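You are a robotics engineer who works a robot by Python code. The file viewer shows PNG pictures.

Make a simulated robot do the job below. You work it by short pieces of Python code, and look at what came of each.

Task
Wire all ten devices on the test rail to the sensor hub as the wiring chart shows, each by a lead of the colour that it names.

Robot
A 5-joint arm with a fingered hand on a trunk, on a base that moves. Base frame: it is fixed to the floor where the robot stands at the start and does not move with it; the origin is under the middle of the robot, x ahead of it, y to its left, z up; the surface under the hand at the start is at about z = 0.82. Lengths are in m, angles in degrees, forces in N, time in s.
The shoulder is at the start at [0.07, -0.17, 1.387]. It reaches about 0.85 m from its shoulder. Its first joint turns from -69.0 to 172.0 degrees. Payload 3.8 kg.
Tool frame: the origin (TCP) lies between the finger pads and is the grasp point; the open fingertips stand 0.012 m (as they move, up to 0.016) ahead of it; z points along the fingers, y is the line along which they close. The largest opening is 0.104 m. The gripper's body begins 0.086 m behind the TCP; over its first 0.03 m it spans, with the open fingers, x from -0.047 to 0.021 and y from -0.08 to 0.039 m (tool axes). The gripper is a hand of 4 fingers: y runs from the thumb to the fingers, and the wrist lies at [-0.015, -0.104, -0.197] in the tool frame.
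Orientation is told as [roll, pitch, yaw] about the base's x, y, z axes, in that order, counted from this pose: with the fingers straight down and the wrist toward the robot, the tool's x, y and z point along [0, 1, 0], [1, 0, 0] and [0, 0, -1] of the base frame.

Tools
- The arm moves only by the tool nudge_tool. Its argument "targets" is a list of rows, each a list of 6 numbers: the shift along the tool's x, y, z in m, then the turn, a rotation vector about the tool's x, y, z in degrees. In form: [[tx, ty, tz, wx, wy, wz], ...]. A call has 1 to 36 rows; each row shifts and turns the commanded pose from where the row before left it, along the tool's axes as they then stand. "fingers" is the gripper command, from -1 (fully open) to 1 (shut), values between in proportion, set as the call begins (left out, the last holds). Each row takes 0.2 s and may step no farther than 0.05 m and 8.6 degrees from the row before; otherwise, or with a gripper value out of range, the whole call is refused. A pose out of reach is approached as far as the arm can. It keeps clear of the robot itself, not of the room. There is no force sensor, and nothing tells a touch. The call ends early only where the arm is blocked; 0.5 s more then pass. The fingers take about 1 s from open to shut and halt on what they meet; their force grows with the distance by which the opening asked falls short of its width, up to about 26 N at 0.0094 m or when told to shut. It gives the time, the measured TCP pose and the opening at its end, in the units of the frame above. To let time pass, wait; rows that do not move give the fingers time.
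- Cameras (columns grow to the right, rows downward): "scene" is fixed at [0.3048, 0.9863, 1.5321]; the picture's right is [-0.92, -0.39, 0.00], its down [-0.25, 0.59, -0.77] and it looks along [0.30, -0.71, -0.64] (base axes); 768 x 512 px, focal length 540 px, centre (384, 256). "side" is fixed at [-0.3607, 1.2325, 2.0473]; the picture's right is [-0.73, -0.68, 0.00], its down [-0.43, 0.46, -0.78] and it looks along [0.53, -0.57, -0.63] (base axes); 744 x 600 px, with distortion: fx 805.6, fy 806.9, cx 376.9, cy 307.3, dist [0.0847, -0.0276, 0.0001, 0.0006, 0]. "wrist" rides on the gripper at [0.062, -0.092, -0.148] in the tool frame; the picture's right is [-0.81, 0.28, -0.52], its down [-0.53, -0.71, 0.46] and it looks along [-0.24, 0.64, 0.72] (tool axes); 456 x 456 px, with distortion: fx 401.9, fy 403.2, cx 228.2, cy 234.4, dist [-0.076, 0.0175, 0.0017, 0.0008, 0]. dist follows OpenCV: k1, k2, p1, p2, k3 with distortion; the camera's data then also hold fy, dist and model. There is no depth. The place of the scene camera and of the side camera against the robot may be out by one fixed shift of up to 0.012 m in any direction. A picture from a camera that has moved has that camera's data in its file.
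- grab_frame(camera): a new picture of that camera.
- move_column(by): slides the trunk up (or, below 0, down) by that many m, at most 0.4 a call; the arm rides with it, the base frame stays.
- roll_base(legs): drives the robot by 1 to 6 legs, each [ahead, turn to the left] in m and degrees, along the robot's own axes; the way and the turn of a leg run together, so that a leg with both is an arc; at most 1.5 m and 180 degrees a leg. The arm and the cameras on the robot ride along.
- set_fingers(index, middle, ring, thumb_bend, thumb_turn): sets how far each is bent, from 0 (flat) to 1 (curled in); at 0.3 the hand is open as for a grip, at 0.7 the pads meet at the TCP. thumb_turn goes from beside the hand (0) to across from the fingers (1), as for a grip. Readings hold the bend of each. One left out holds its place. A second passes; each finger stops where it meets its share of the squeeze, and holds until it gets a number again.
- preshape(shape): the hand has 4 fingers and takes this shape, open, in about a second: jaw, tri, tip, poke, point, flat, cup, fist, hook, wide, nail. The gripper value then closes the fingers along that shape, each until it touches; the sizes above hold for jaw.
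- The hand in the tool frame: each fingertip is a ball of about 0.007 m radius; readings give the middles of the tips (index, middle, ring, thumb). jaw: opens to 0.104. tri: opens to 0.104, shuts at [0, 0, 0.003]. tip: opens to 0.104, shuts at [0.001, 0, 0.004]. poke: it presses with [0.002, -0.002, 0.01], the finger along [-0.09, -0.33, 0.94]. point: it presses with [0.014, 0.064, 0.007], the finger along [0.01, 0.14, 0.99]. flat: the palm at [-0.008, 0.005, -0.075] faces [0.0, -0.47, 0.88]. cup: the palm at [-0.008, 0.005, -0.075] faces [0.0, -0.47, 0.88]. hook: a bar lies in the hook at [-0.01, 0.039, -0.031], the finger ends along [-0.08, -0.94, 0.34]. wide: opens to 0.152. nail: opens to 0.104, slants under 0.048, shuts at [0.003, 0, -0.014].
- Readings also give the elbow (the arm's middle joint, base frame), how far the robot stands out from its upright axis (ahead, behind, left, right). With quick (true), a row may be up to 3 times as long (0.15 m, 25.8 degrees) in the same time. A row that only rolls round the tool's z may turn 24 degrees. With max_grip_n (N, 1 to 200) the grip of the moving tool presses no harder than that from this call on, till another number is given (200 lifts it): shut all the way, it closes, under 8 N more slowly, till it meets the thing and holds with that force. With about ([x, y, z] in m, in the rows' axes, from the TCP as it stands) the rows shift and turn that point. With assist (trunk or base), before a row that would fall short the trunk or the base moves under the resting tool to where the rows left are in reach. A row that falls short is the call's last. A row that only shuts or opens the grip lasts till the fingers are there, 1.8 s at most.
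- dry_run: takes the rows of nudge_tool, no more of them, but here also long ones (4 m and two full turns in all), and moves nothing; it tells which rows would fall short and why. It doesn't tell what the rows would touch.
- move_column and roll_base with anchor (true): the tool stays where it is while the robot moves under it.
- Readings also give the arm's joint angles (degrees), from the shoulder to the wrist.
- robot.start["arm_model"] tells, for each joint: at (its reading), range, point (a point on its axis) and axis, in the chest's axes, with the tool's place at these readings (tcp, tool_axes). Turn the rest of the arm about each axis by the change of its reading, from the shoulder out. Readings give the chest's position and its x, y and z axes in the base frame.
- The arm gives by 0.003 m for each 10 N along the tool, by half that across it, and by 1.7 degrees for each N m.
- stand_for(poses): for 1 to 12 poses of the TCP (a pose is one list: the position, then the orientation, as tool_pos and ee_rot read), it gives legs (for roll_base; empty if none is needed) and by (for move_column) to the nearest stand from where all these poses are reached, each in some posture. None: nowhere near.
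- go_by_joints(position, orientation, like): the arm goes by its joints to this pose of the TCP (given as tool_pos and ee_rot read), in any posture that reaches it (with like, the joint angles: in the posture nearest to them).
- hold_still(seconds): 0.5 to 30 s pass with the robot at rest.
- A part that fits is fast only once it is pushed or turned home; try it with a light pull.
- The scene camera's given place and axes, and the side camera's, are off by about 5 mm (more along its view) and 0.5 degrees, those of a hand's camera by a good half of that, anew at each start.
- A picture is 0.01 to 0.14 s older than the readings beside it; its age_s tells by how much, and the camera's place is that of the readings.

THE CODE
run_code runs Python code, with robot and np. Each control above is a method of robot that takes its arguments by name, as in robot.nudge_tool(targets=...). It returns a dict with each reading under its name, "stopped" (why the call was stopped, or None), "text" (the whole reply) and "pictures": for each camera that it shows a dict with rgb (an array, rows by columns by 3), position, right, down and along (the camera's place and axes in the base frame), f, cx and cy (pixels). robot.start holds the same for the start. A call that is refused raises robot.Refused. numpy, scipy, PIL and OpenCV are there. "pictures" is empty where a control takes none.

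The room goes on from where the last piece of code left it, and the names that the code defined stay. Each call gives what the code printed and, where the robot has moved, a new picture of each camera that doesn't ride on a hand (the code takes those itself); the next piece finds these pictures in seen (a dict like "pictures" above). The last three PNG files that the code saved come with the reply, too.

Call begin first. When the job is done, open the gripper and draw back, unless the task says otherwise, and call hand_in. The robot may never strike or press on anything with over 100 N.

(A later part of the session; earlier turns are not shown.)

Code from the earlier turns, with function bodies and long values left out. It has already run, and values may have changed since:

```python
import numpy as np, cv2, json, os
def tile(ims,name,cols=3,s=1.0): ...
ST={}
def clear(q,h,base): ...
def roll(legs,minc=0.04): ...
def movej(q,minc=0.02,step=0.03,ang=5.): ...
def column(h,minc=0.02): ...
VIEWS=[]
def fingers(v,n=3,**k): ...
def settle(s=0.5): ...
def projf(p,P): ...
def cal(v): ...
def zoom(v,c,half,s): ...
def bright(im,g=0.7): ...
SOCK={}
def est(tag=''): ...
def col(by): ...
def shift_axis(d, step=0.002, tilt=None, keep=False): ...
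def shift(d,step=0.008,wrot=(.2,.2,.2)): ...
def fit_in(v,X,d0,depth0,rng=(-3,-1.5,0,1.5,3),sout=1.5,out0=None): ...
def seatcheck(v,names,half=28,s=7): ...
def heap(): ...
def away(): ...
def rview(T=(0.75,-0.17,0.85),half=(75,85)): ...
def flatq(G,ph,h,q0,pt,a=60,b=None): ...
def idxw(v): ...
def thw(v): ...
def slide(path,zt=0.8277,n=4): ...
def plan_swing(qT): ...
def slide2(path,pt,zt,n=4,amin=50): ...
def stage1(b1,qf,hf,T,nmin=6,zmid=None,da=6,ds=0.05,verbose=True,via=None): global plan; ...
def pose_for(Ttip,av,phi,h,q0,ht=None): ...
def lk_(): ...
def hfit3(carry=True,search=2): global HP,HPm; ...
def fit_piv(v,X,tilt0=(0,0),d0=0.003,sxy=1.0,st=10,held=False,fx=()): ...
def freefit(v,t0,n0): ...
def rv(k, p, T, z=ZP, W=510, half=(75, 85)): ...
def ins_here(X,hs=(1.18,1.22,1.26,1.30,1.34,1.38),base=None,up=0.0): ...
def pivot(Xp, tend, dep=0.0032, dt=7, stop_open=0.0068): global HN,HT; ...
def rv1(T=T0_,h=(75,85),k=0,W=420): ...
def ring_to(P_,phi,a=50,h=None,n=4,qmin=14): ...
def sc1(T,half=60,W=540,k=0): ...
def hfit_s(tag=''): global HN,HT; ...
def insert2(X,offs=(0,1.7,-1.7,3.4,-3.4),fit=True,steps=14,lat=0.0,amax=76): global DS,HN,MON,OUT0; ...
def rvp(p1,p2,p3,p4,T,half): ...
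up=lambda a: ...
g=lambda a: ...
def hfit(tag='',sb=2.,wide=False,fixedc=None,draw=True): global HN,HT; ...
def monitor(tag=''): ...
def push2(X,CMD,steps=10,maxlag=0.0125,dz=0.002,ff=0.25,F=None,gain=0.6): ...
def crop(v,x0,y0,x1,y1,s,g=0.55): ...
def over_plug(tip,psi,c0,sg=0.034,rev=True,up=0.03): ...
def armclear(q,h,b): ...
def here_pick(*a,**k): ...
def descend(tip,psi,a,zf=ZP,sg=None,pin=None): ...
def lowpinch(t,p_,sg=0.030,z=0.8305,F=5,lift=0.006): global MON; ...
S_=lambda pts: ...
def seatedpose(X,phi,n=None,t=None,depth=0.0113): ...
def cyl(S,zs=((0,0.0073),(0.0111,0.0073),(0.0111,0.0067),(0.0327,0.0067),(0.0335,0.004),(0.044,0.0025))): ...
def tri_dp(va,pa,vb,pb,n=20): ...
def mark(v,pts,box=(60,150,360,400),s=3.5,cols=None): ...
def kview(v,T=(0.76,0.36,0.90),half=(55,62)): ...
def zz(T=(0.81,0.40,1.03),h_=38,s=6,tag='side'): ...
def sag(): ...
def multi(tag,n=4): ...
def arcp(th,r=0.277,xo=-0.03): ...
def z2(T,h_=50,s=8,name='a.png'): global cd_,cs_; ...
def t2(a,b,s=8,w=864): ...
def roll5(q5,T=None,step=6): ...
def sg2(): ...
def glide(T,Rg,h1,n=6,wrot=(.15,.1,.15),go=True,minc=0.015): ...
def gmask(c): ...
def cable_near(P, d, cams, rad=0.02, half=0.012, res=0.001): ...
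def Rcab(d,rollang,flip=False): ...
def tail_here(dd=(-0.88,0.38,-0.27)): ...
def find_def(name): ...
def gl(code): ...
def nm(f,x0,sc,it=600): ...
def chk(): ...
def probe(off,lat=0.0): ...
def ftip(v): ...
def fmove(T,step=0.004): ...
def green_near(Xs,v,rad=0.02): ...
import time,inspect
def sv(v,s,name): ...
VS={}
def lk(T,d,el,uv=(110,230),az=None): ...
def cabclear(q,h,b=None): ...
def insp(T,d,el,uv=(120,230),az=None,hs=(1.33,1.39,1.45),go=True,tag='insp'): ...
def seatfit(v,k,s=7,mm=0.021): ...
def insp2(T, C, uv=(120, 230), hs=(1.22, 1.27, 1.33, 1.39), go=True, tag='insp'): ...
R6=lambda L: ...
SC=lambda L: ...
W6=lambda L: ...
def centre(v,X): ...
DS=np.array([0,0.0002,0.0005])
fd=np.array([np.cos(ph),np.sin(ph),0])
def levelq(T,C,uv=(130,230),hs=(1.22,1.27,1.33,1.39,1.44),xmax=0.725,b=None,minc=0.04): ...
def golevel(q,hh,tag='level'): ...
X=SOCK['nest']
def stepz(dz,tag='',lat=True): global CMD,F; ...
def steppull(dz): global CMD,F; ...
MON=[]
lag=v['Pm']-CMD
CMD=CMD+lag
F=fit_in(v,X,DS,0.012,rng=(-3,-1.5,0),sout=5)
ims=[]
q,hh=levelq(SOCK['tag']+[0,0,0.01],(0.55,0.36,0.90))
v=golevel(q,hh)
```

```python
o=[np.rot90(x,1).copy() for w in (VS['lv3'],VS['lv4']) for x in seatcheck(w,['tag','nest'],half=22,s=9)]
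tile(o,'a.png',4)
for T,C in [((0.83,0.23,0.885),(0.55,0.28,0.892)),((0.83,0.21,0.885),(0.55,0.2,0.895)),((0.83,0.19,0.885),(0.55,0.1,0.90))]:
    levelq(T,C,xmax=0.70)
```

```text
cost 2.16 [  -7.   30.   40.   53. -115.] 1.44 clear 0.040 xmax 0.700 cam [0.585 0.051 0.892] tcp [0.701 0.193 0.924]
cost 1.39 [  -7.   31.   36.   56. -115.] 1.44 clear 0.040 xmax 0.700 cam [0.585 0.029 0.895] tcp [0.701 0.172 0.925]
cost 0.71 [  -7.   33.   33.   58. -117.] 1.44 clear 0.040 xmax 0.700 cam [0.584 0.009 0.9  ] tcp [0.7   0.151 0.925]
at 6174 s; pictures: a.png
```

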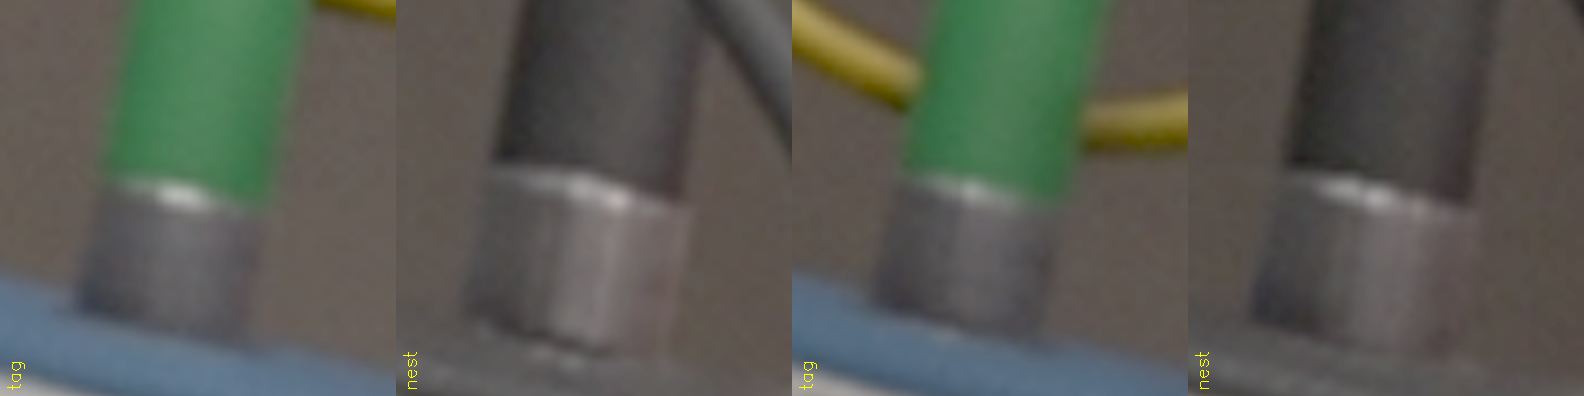

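```python
shift([-0.03,0,0.0],0.01);column(1.485)
r=roll([[-0.08,0]],0.03);print(r['stopped'],ST['base'])
for T,C in [((0.83,0.23,0.885),(0.50,0.30,0.90)),((0.83,0.20,0.885),(0.50,0.18,0.905)),((0.83,0.19,0.885),(0.50,0.05,0.905))]:
    levelq(T,C,xmax=0.665,uv=(150,260));levelq(T,C,xmax=0.665,uv=(150,380))
```

```text
None [ 0.0133  0.2947 35.944 ]
cost 2.32 [ 0. 36. 25. 64. 15.] 1.44 clear 0.051 xmax 0.666 cam [0.481 0.061 0.9  ] tcp [0.66  0.11  0.907]
cost 0.64 [ -7.  27.  69.  12. -52.] 1.44 clear 0.050 xmax 0.665 cam [0.501 0.168 0.9  ] tcp [0.67  0.244 0.911]
cost 1.16 [-2. 39. 25. 64. 11.] 1.44 clear 0.056 xmax 0.665 cam [0.484 0.028 0.905] tcp [0.662 0.079 0.915]
cost 0.14 [-10.  30.  70.  12. -53.] 1.44 clear 0.055 xmax 0.665 cam [0.502 0.133 0.905] tcp [0.67  0.211 0.91 ]
cost 0.36 [-13.  42.  47.  48. -37.] 1.44 clear 0.056 xmax 0.665 cam [ 0.515 -0.014  0.905] tcp [0.672 0.081 0.935]
cost 0.11 [-23.  45.  77.  23. -38.] 1.39 clear 0.055 xmax 0.645 cam [0.5   0.05  0.905] tcp [0.65  0.159 0.914]
at 6178 s; pictures: scene, side
```

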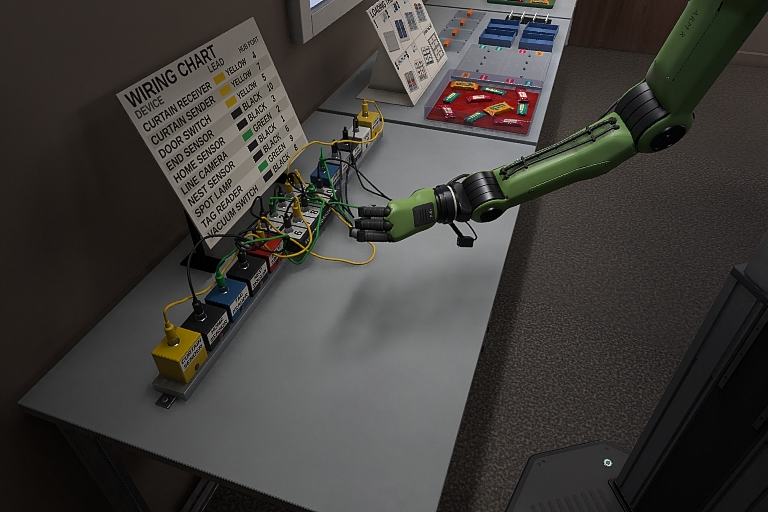

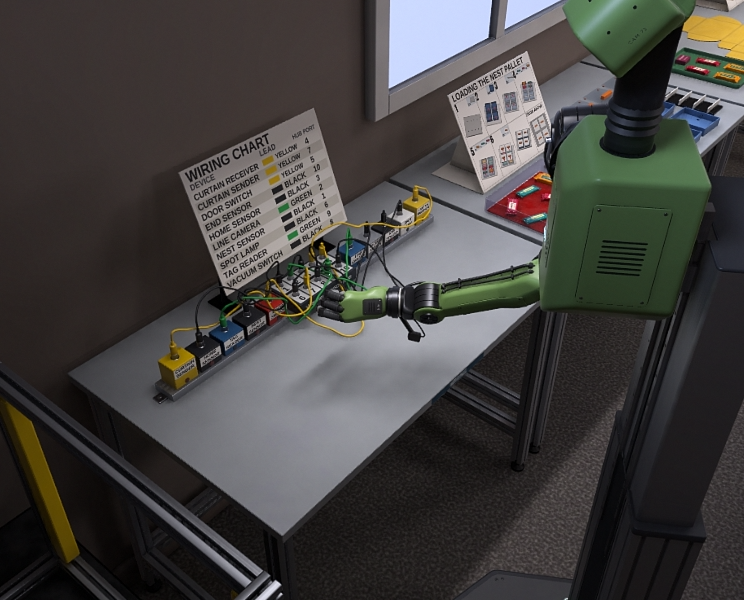

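```python
q,hh=levelq((0.83,0.23,0.885),(0.50,0.30,0.905),xmax=0.66,uv=(130,360));va=golevel(q,hh);VS['lv5']=va
q,hh=levelq((0.83,0.19,0.885),(0.50,0.05,0.91),xmax=0.645,uv=(140,330));vb=golevel(q,hh);VS['lv6']=vb
print(va['position'],vb['position'])
for w in (va,vb):
    print('--');o=[seatfit(w,k) for k in range(1,11)]
def upright_crop(w,T,hw=130,hh_=55,s=6):
    c=projf(w,np.array(T))[0];up=projf(w,np.array(T)+[0,0,0.01])[0]-c;ang=np.degrees(np.arctan2(up[1],up[0]))+90
    M=cv2.getRotationMatrix2D((float(c[0]),float(c[1])),ang,s);M[:,2]+=np.array([hw*s,hh_*s])-c
    return bright(cv2.warpAffine(w['rgb'],M,(2*hw*s,2*hh_*s),flags=cv2.INTER_CUBIC),0.5)
tile([upright_crop(w,(0.835,0.19,0.90)) for w in (va,vb)],'a.png',1)
```

```text
cost 0.86 [ -9.  28.  71.  12. -61.] 1.44 clear 0.055 xmax 0.660 cam [0.502 0.147 0.905] tcp [0.666 0.234 0.917]
path 0.036 0.657
cost 0.08 [-17.  37.  66.  25. -62.] 1.44 clear 0.060 xmax 0.645 cam [0.5   0.037 0.91 ] tcp [0.652 0.144 0.92 ]
path 0.032 0.658
[0.5015 0.1486 0.9081] [0.5019 0.0379 0.9111]
--
1 depth 7.8 lat 0.0 sc 0.22 dist 0.39
2 depth 9.5 lat -0.8 sc 0.17 dist 0.38
3 depth 15.3 lat -2.0 sc 0.19 dist 0.38
4 depth 16.0 lat -2.0 sc 0.05 dist 0.38
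5 depth 16.0 lat 2.0 sc 0.04 dist 0.38
6 depth 11.8 lat 0.0 sc 0.22 dist 0.33
7 depth 10.8 lat 0.0 sc 0.21 dist 0.33
8 depth 11.5 lat 0.0 sc 0.23 dist 0.32
9 depth 15.3 lat -2.0 sc 0.05 dist 0.32
10 depth 16.0 lat 2.0 sc 0.04 dist 0.33
--
1 depth 7.0 lat -0.4 sc 0.20 dist 0.43
2 depth 10.5 lat -0.8 sc 0.18 dist 0.42
3 depth 9.8 lat -1.2 sc 0.18 dist 0.40
4 depth 11.8 lat 0.8 sc 0.20 dist 0.39
5 depth 14.8 lat -1.2 sc 0.16 dist 0.39
6 depth 11.0 lat -0.4 sc 0.22 dist 0.39
7 depth 6.5 lat 0.0 sc 0.21 dist 0.37
8 depth 10.5 lat 0.4 sc 0.21 dist 0.35
9 depth 10.8 lat -0.4 sc 0.20 dist 0.34
10 depth 10.5 lat -0.4 sc 0.25 dist 0.33
at 6187 s; pictures: scene, side, a.png
```

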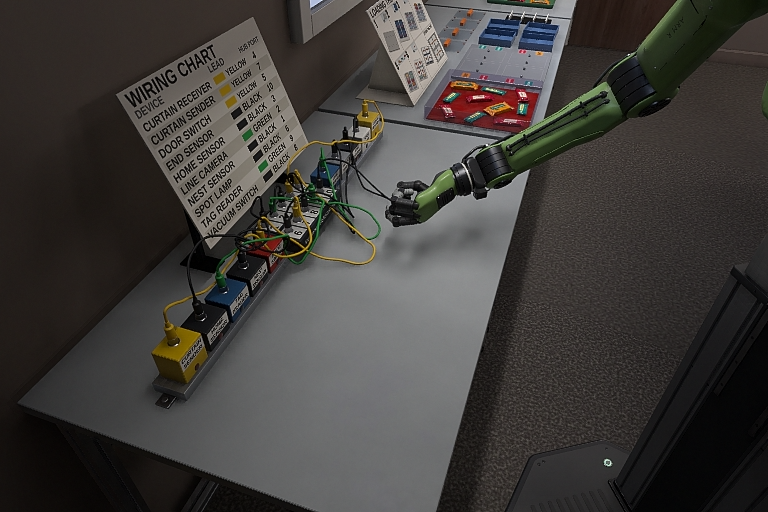

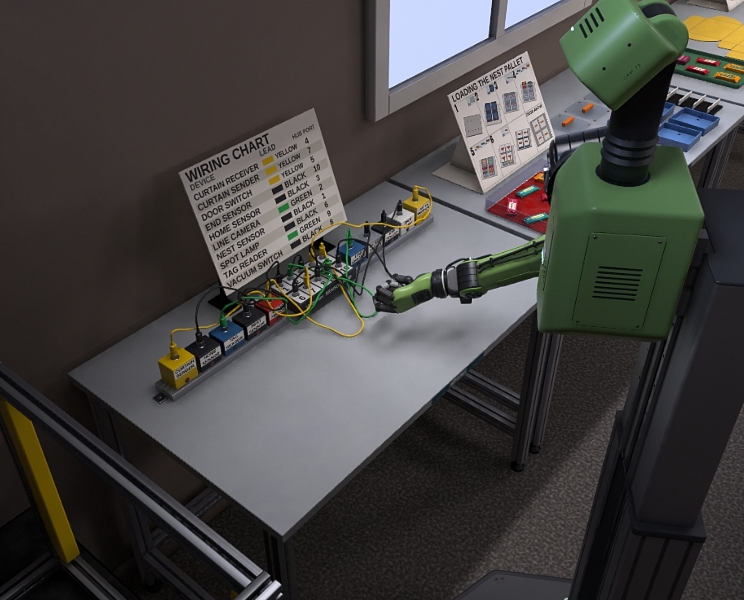

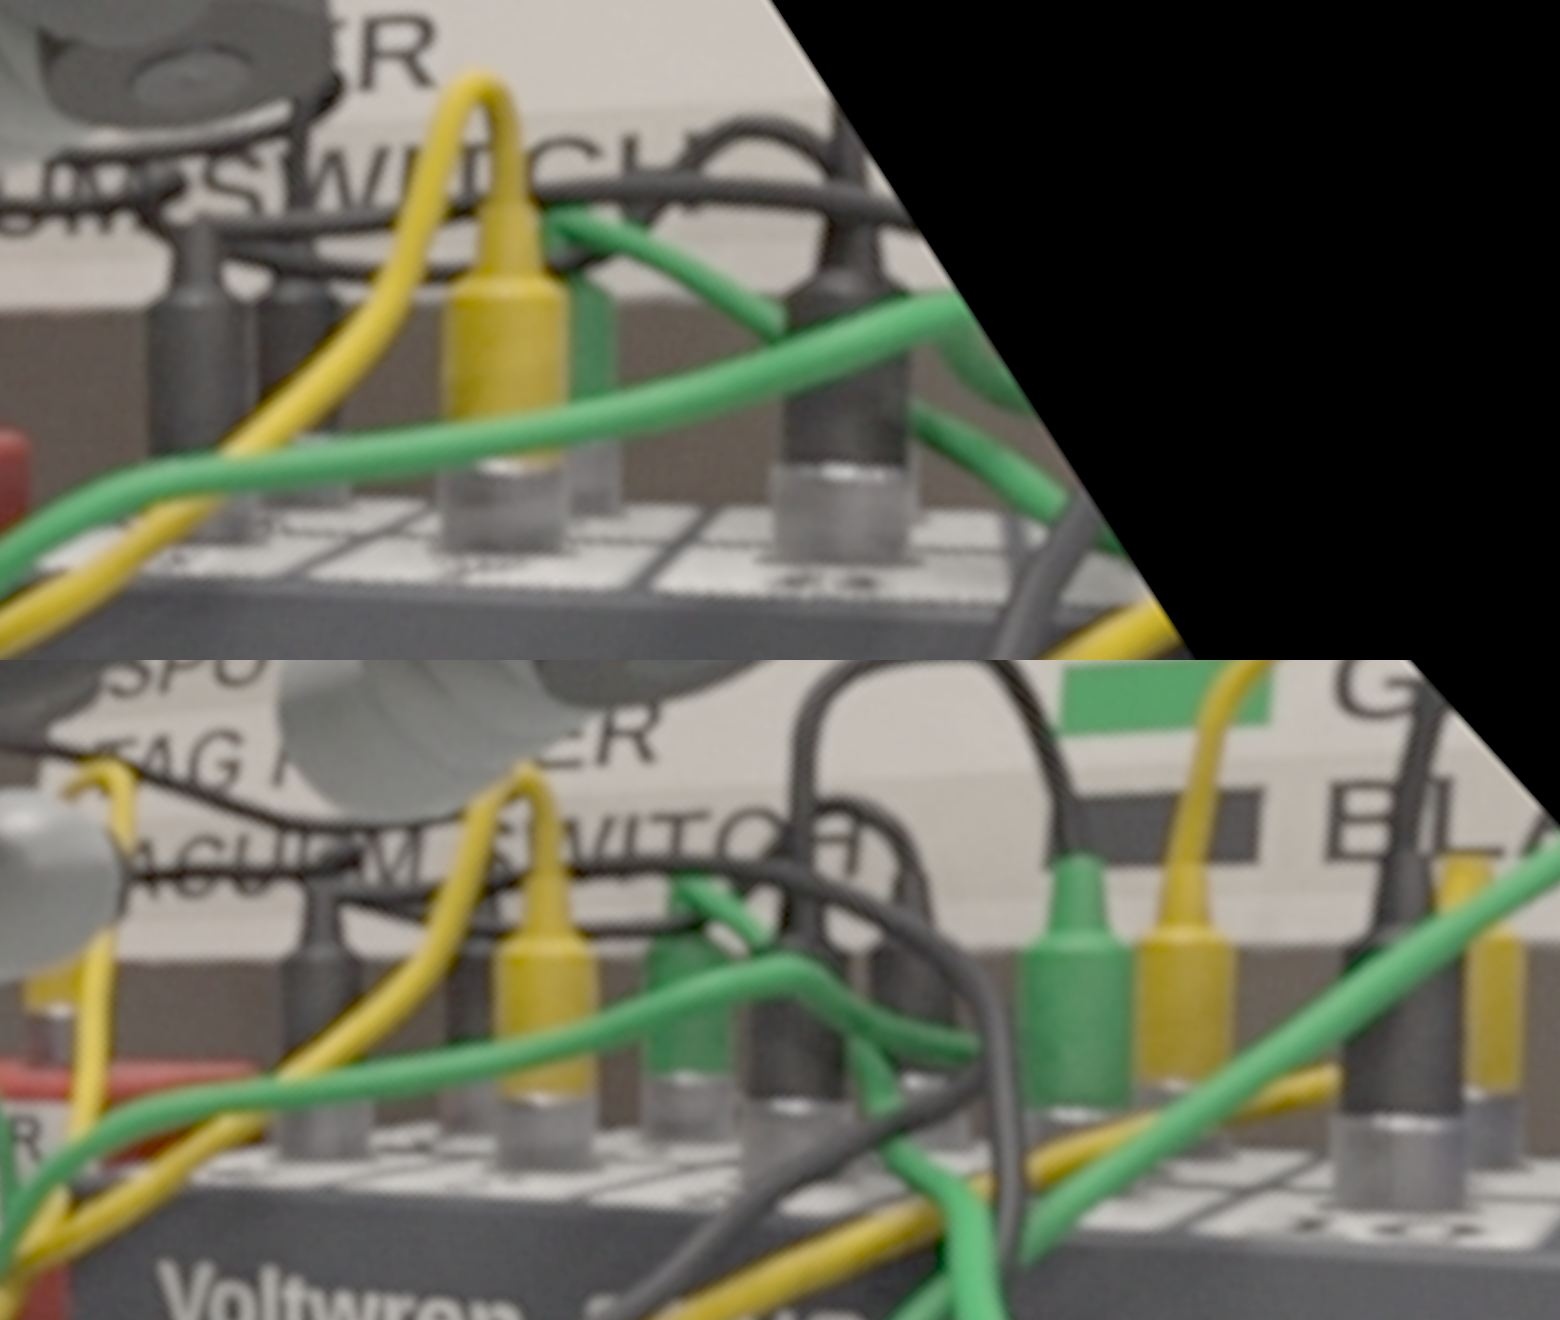

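```python
col(0.03);settle();vc=est('lv7');VS['lv7']=vc
col(0.03);settle();vd=est('lv8');VS['lv8']=vd
for w in (vc,vd):
    print('--',w['position']);o=[seatfit(w,k) for k in range(1,11)]
tile([upright_crop(w,(0.835,0.19,0.895),hw=125,hh_=48) for w in (vc,vd)],'a.png',1)
tile([upright_crop(w,SOCK[k]+[0,0,0.012],hw=22,hh_=22,s=9) for w,k in ((va,1),(vb,1),(vb,2),(vb,3))],'b.png',4)
```

```text
-- [0.5026 0.0378 0.9411]
1 depth 10.0 lat -2.0 sc 0.18 dist 0.43
2 depth 7.0 lat -0.8 sc 0.18 dist 0.42
3 depth 10.8 lat -2.0 sc 0.18 dist 0.41
4 depth 10.0 lat 0.0 sc 0.21 dist 0.40
5 depth 12.0 lat -0.4 sc 0.15 dist 0.39
6 depth 6.5 lat -0.8 sc 0.21 dist 0.39
7 depth 10.0 lat -0.8 sc 0.23 dist 0.37
8 depth 10.8 lat -0.8 sc 0.20 dist 0.36
9 depth 10.5 lat -0.4 sc 0.19 dist 0.34
10 depth 10.8 lat -0.8 sc 0.23 dist 0.34
-- [0.5028 0.0366 0.9586]
1 depth 10.3 lat -2.0 sc 0.19 dist 0.44
2 depth 9.5 lat 0.4 sc 0.17 dist 0.42
3 depth 9.3 lat -0.8 sc 0.19 dist 0.41
4 depth 9.0 lat 1.2 sc 0.20 dist 0.40
5 depth 8.5 lat 0.8 sc 0.16 dist 0.39
6 depth 10.8 lat 0.0 sc 0.19 dist 0.39
7 depth 10.0 lat 0.4 sc 0.22 dist 0.37
8 depth 10.5 lat 0.0 sc 0.19 dist 0.36
9 depth 10.5 lat 0.4 sc 0.20 dist 0.35
10 depth 10.5 lat 0.4 sc 0.23 dist 0.34
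at 6190 s; pictures: scene, side, a.png, b.png
```

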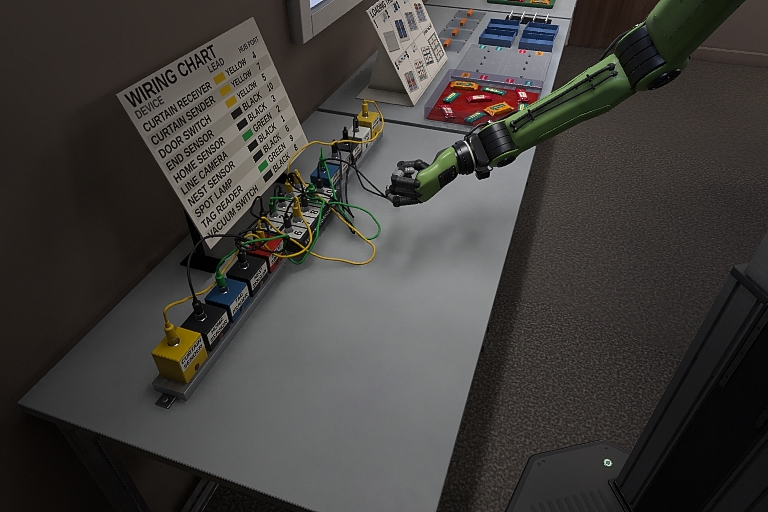

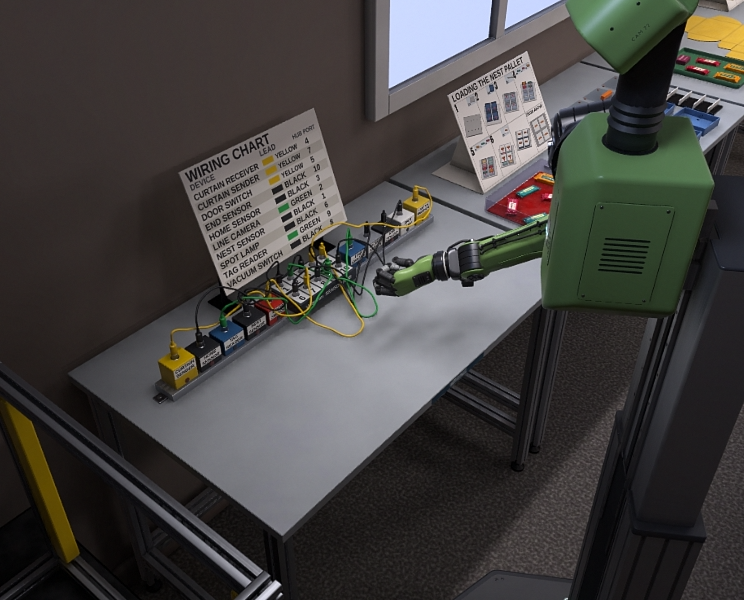

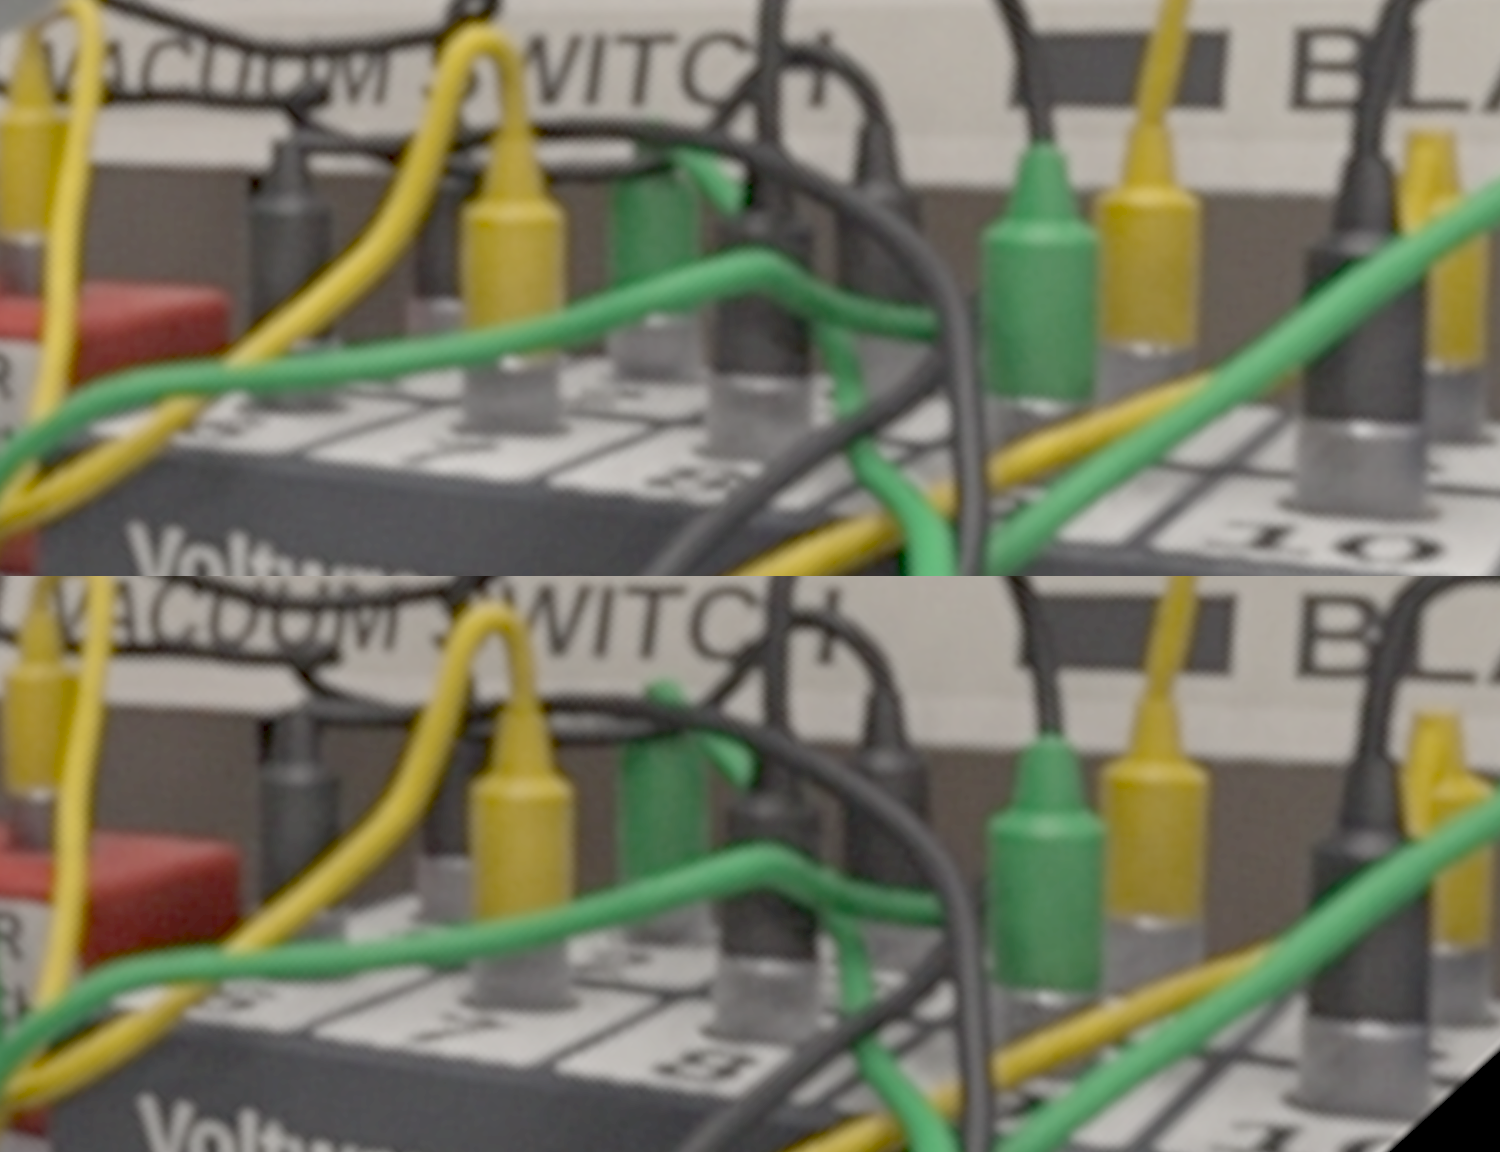

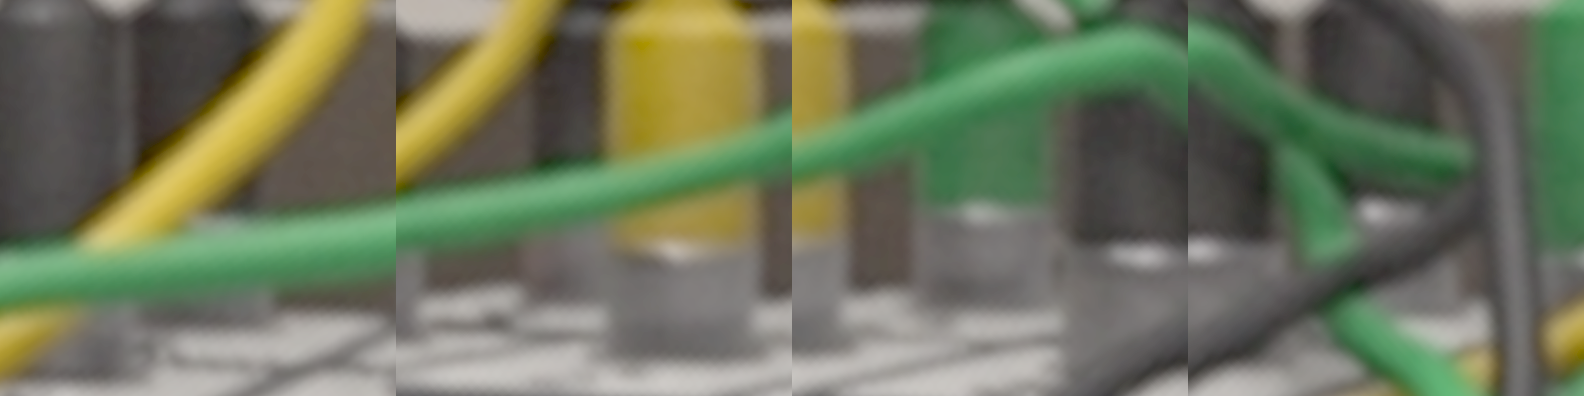

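```python
r=roll([[0.06,0]],0.03) if False else None
Tk=(0.785,0.415,0.96)
for el in (45,60): insp(Tk,0.22,el,uv=(120,200),hs=(1.39,1.45),go=False)
```

```text
cost 0.29 [ 37.  16.  57. -50. -57.] 1.45 cabclear 0.052 cam [0.634 0.374 1.114] tcp [0.801 0.385 1.035]
cost 0.38 [ 48.  19.  51. -72. -15.] 1.39 cabclear 0.038 cam [0.673 0.412 1.15 ] tcp [0.788 0.354 1.015]
at 6190 s; pictures: none, as the robot has not moved
```

```python
shift([0,0,0.06],0.015)
v=insp(Tk,0.22,45,uv=(120,200),hs=(1.45,));VS['knot']=v
c=projf(v,np.array(Tk))[0];print(c)
cv2.imwrite('a.png',cv2.cvtColor(np.rot90(crop(v,0,0,280,456,3.3,0.45),1).copy(),cv2.COLOR_RGB2BGR))
cv2.imwrite('b.png',cv2.cvtColor(np.rot90(bright(zoom(v,projf(v,np.array([0.785,0.425,0.965]))[0],65,8)[0],0.42),1).copy(),cv2.COLOR_RGB2BGR))
```

```text
cost 0.32 [ 34.  19.  60. -52. -27.] 1.45 cabclear 0.045 cam [0.632 0.384 1.115] tcp [0.79  0.359 1.02 ]
[122.1248 195.8896]
at 6197 s; pictures: scene, side, a.png, b.png
```

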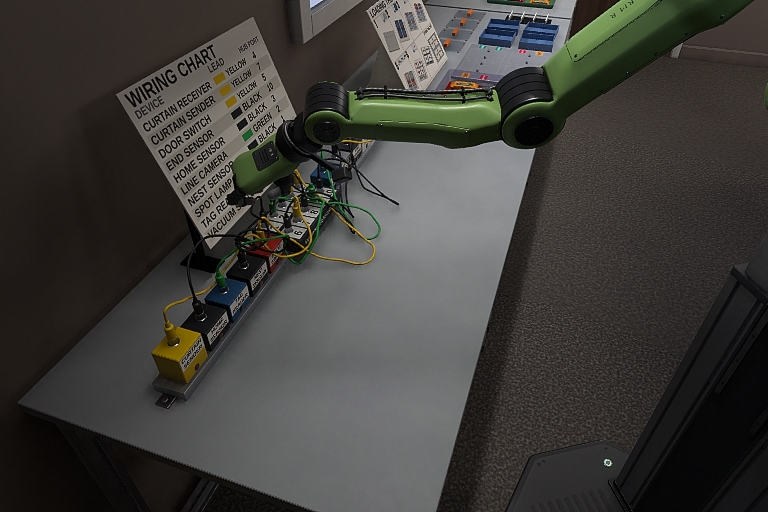

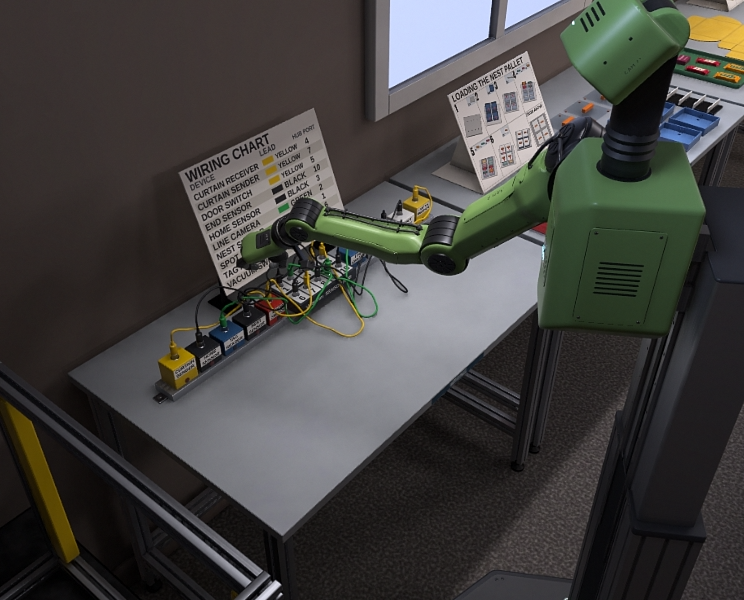

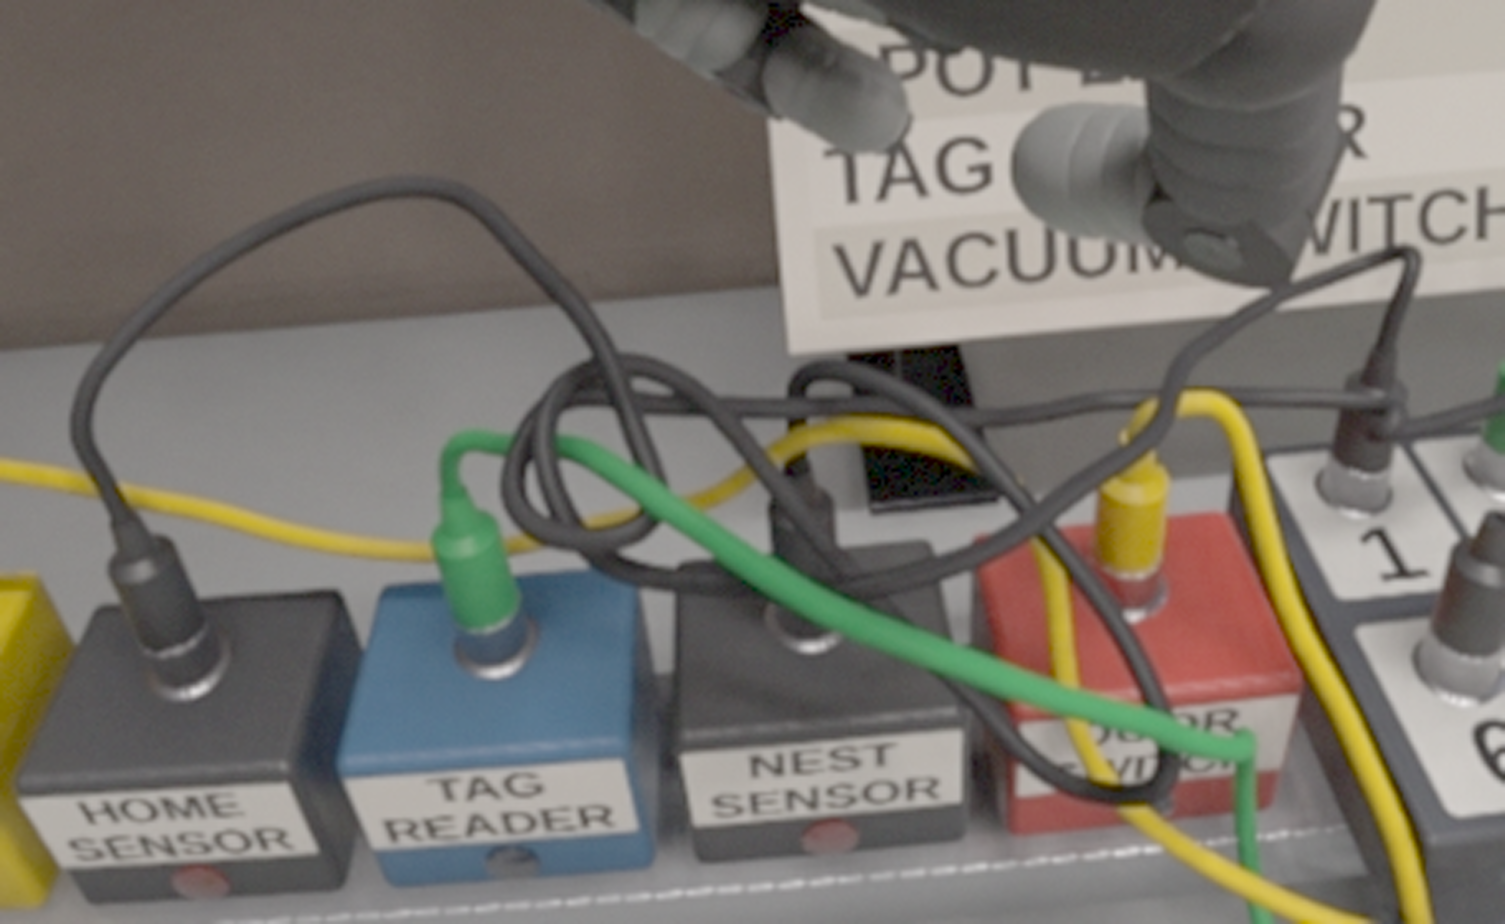

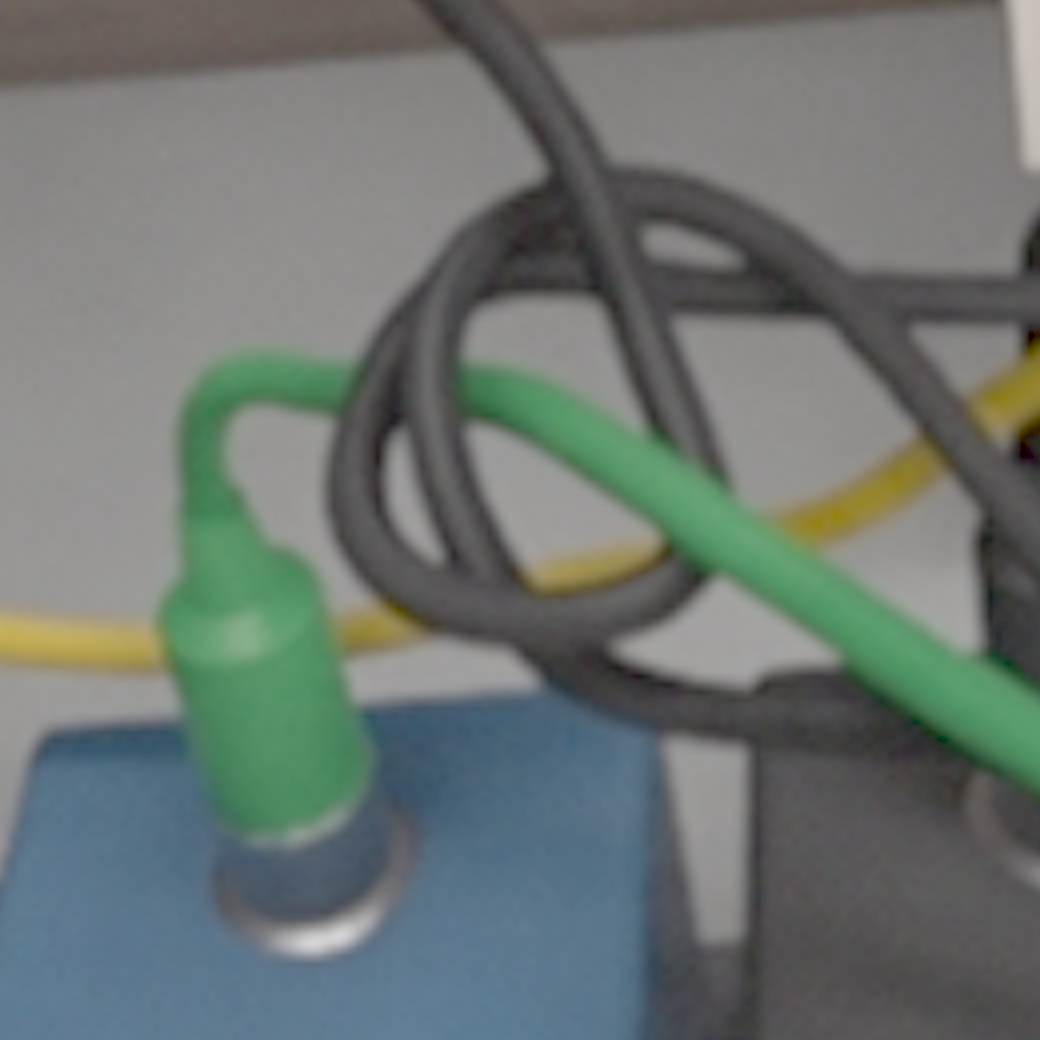

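```python
column(1.485);shift([-0.08,0,0.04],0.02)
qp=np.array([-45,75,112,-25,-10.]);pc=[round(cabclear(x,1.485),3) for x in np.linspace(ST['q'],qp,10)];print(pc);assert min(pc)>0.03
movej(qp,0.05);settle()
r=roll([[-0.08,0]],0.03);print(r['stopped'])
fingers(-1.0,7);settle();print(ST['r']['text'][:260]);print(clear(ST['q'],ST['h'],ST['base']))
a0=robot.start['pictures'];o=[]
for k in ('scene','side'):
    n_=robot.grab_frame(camera=k)['pictures'][k]['rgb'];o+=[cv2.resize(bright(a0[k]['rgb'],0.7),(768,560)),cv2.resize(bright(n_,0.7),(768,560))]
tile(o,'a.png',2)
z2(np.array([0.82,0.19,0.89]),150,2.6,'b.png');print(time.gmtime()[3:5])
```

```text
[0.144, 0.123, 0.114, 0.114, 0.12, 0.129, 0.139, 0.157, 0.186, 0.221]
None
time: 6213.5
tool_pos: [0.5262, 0.0913, 1.0542]
ee_rot: [-50.1, 24.3, 92.8]
opening: 0.098
shape: nail
bend: [0.3, 0.93, 0.95, 0.35, 0.97]
fingertips: [[-0.0002, 0.0597, 0.0022], [-0.0086, -0.0037, -0.0473], [-0.0247, -0.0063, -0.0552], [-0.0005, -0.0588, 0.00
0.2240754272204658
org [152.4904  55.7796] [164.8109 125.8177]
(14, 24)
at 6216 s; pictures: scene, side, a.png, b.png
```

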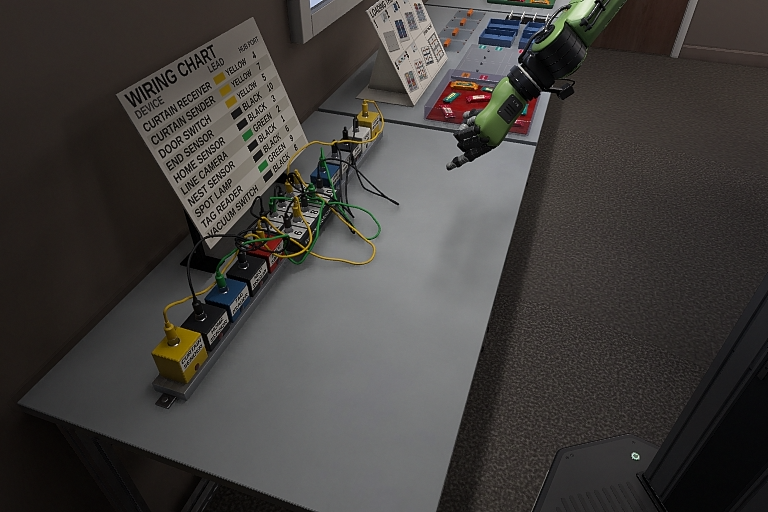

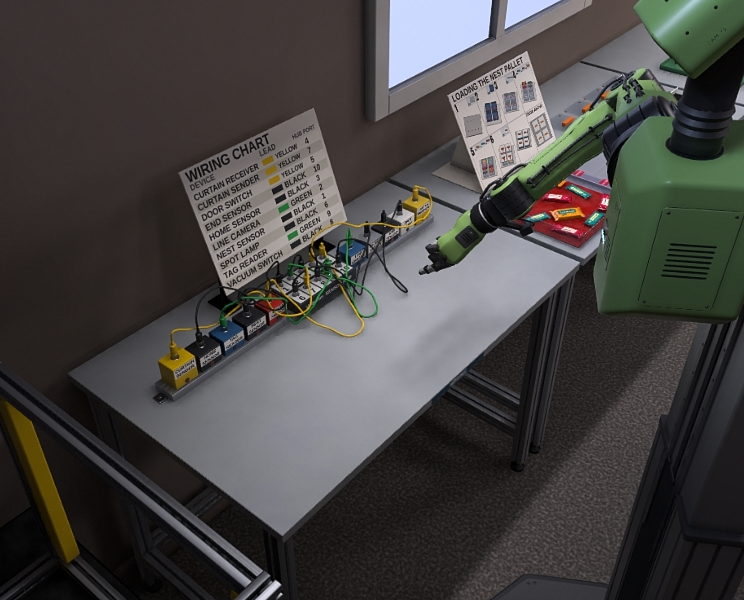

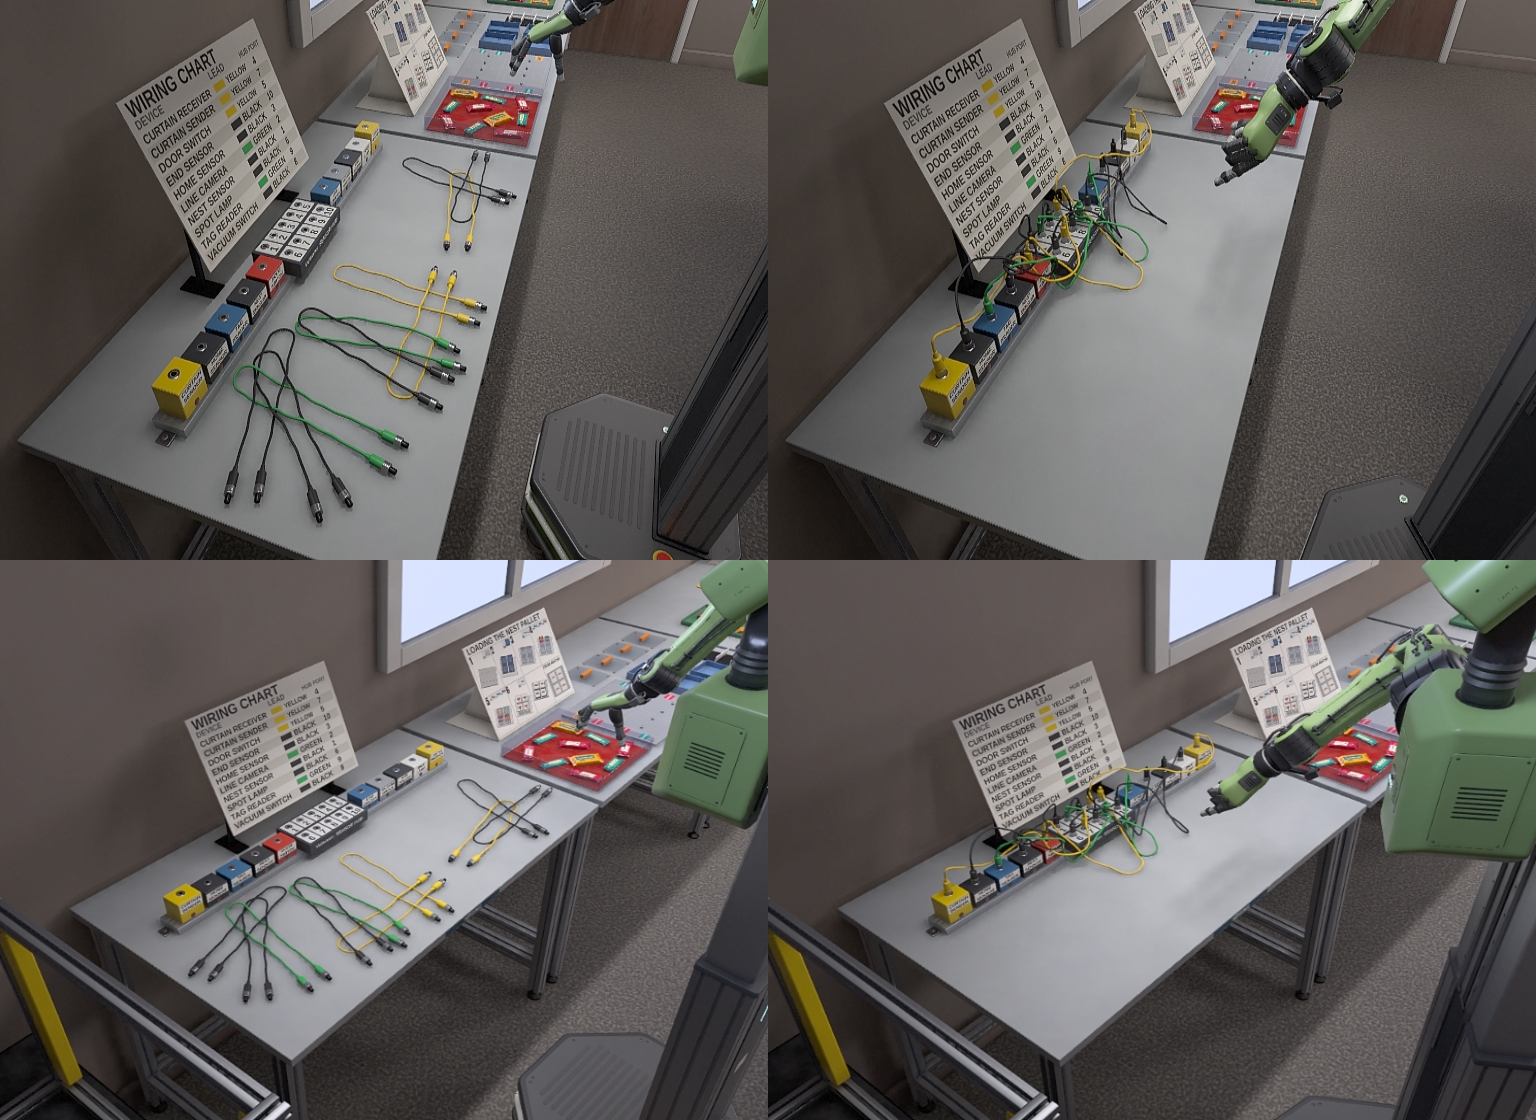

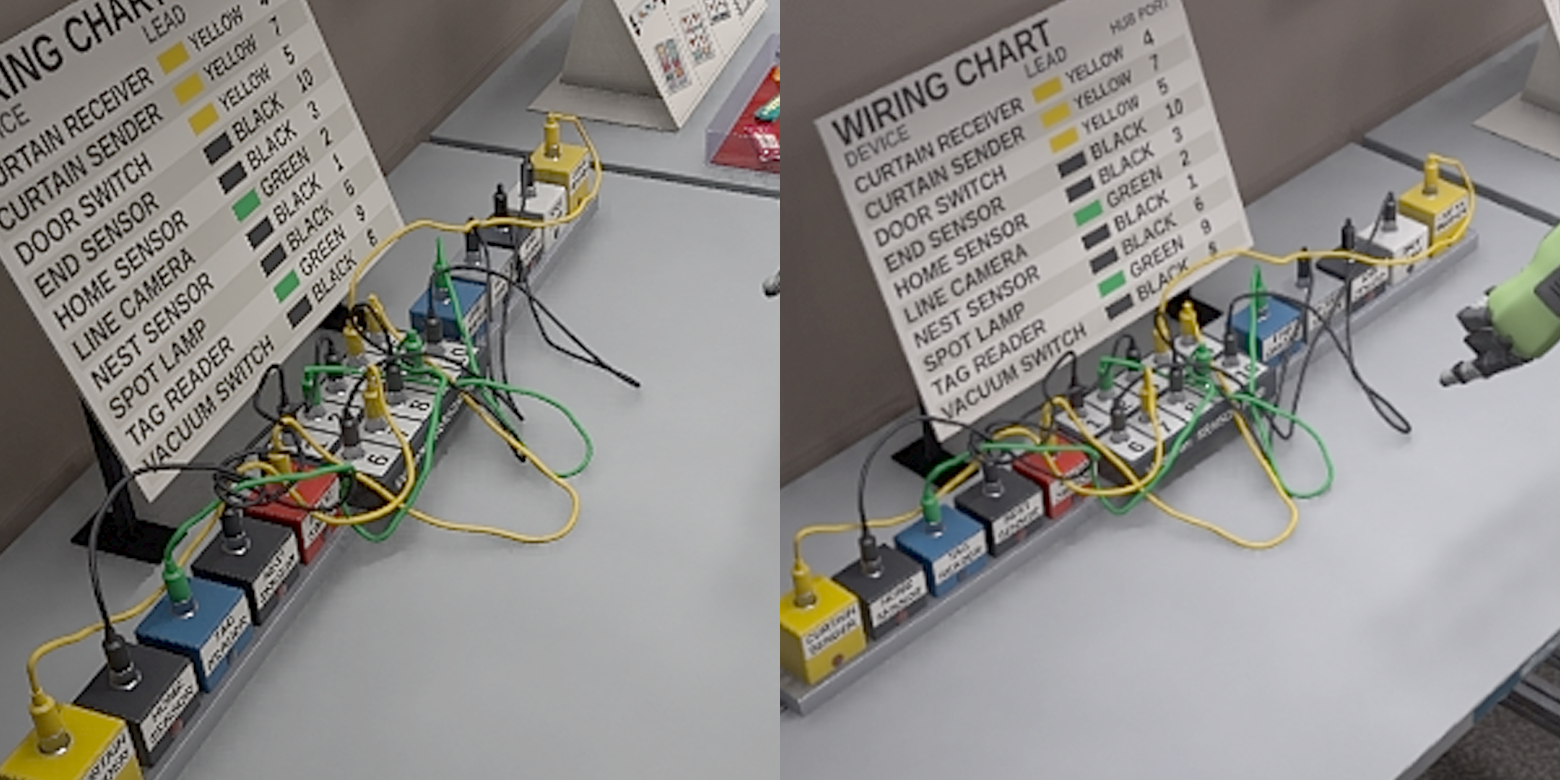

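Request:
hand_in()

```text
Handed in.
```

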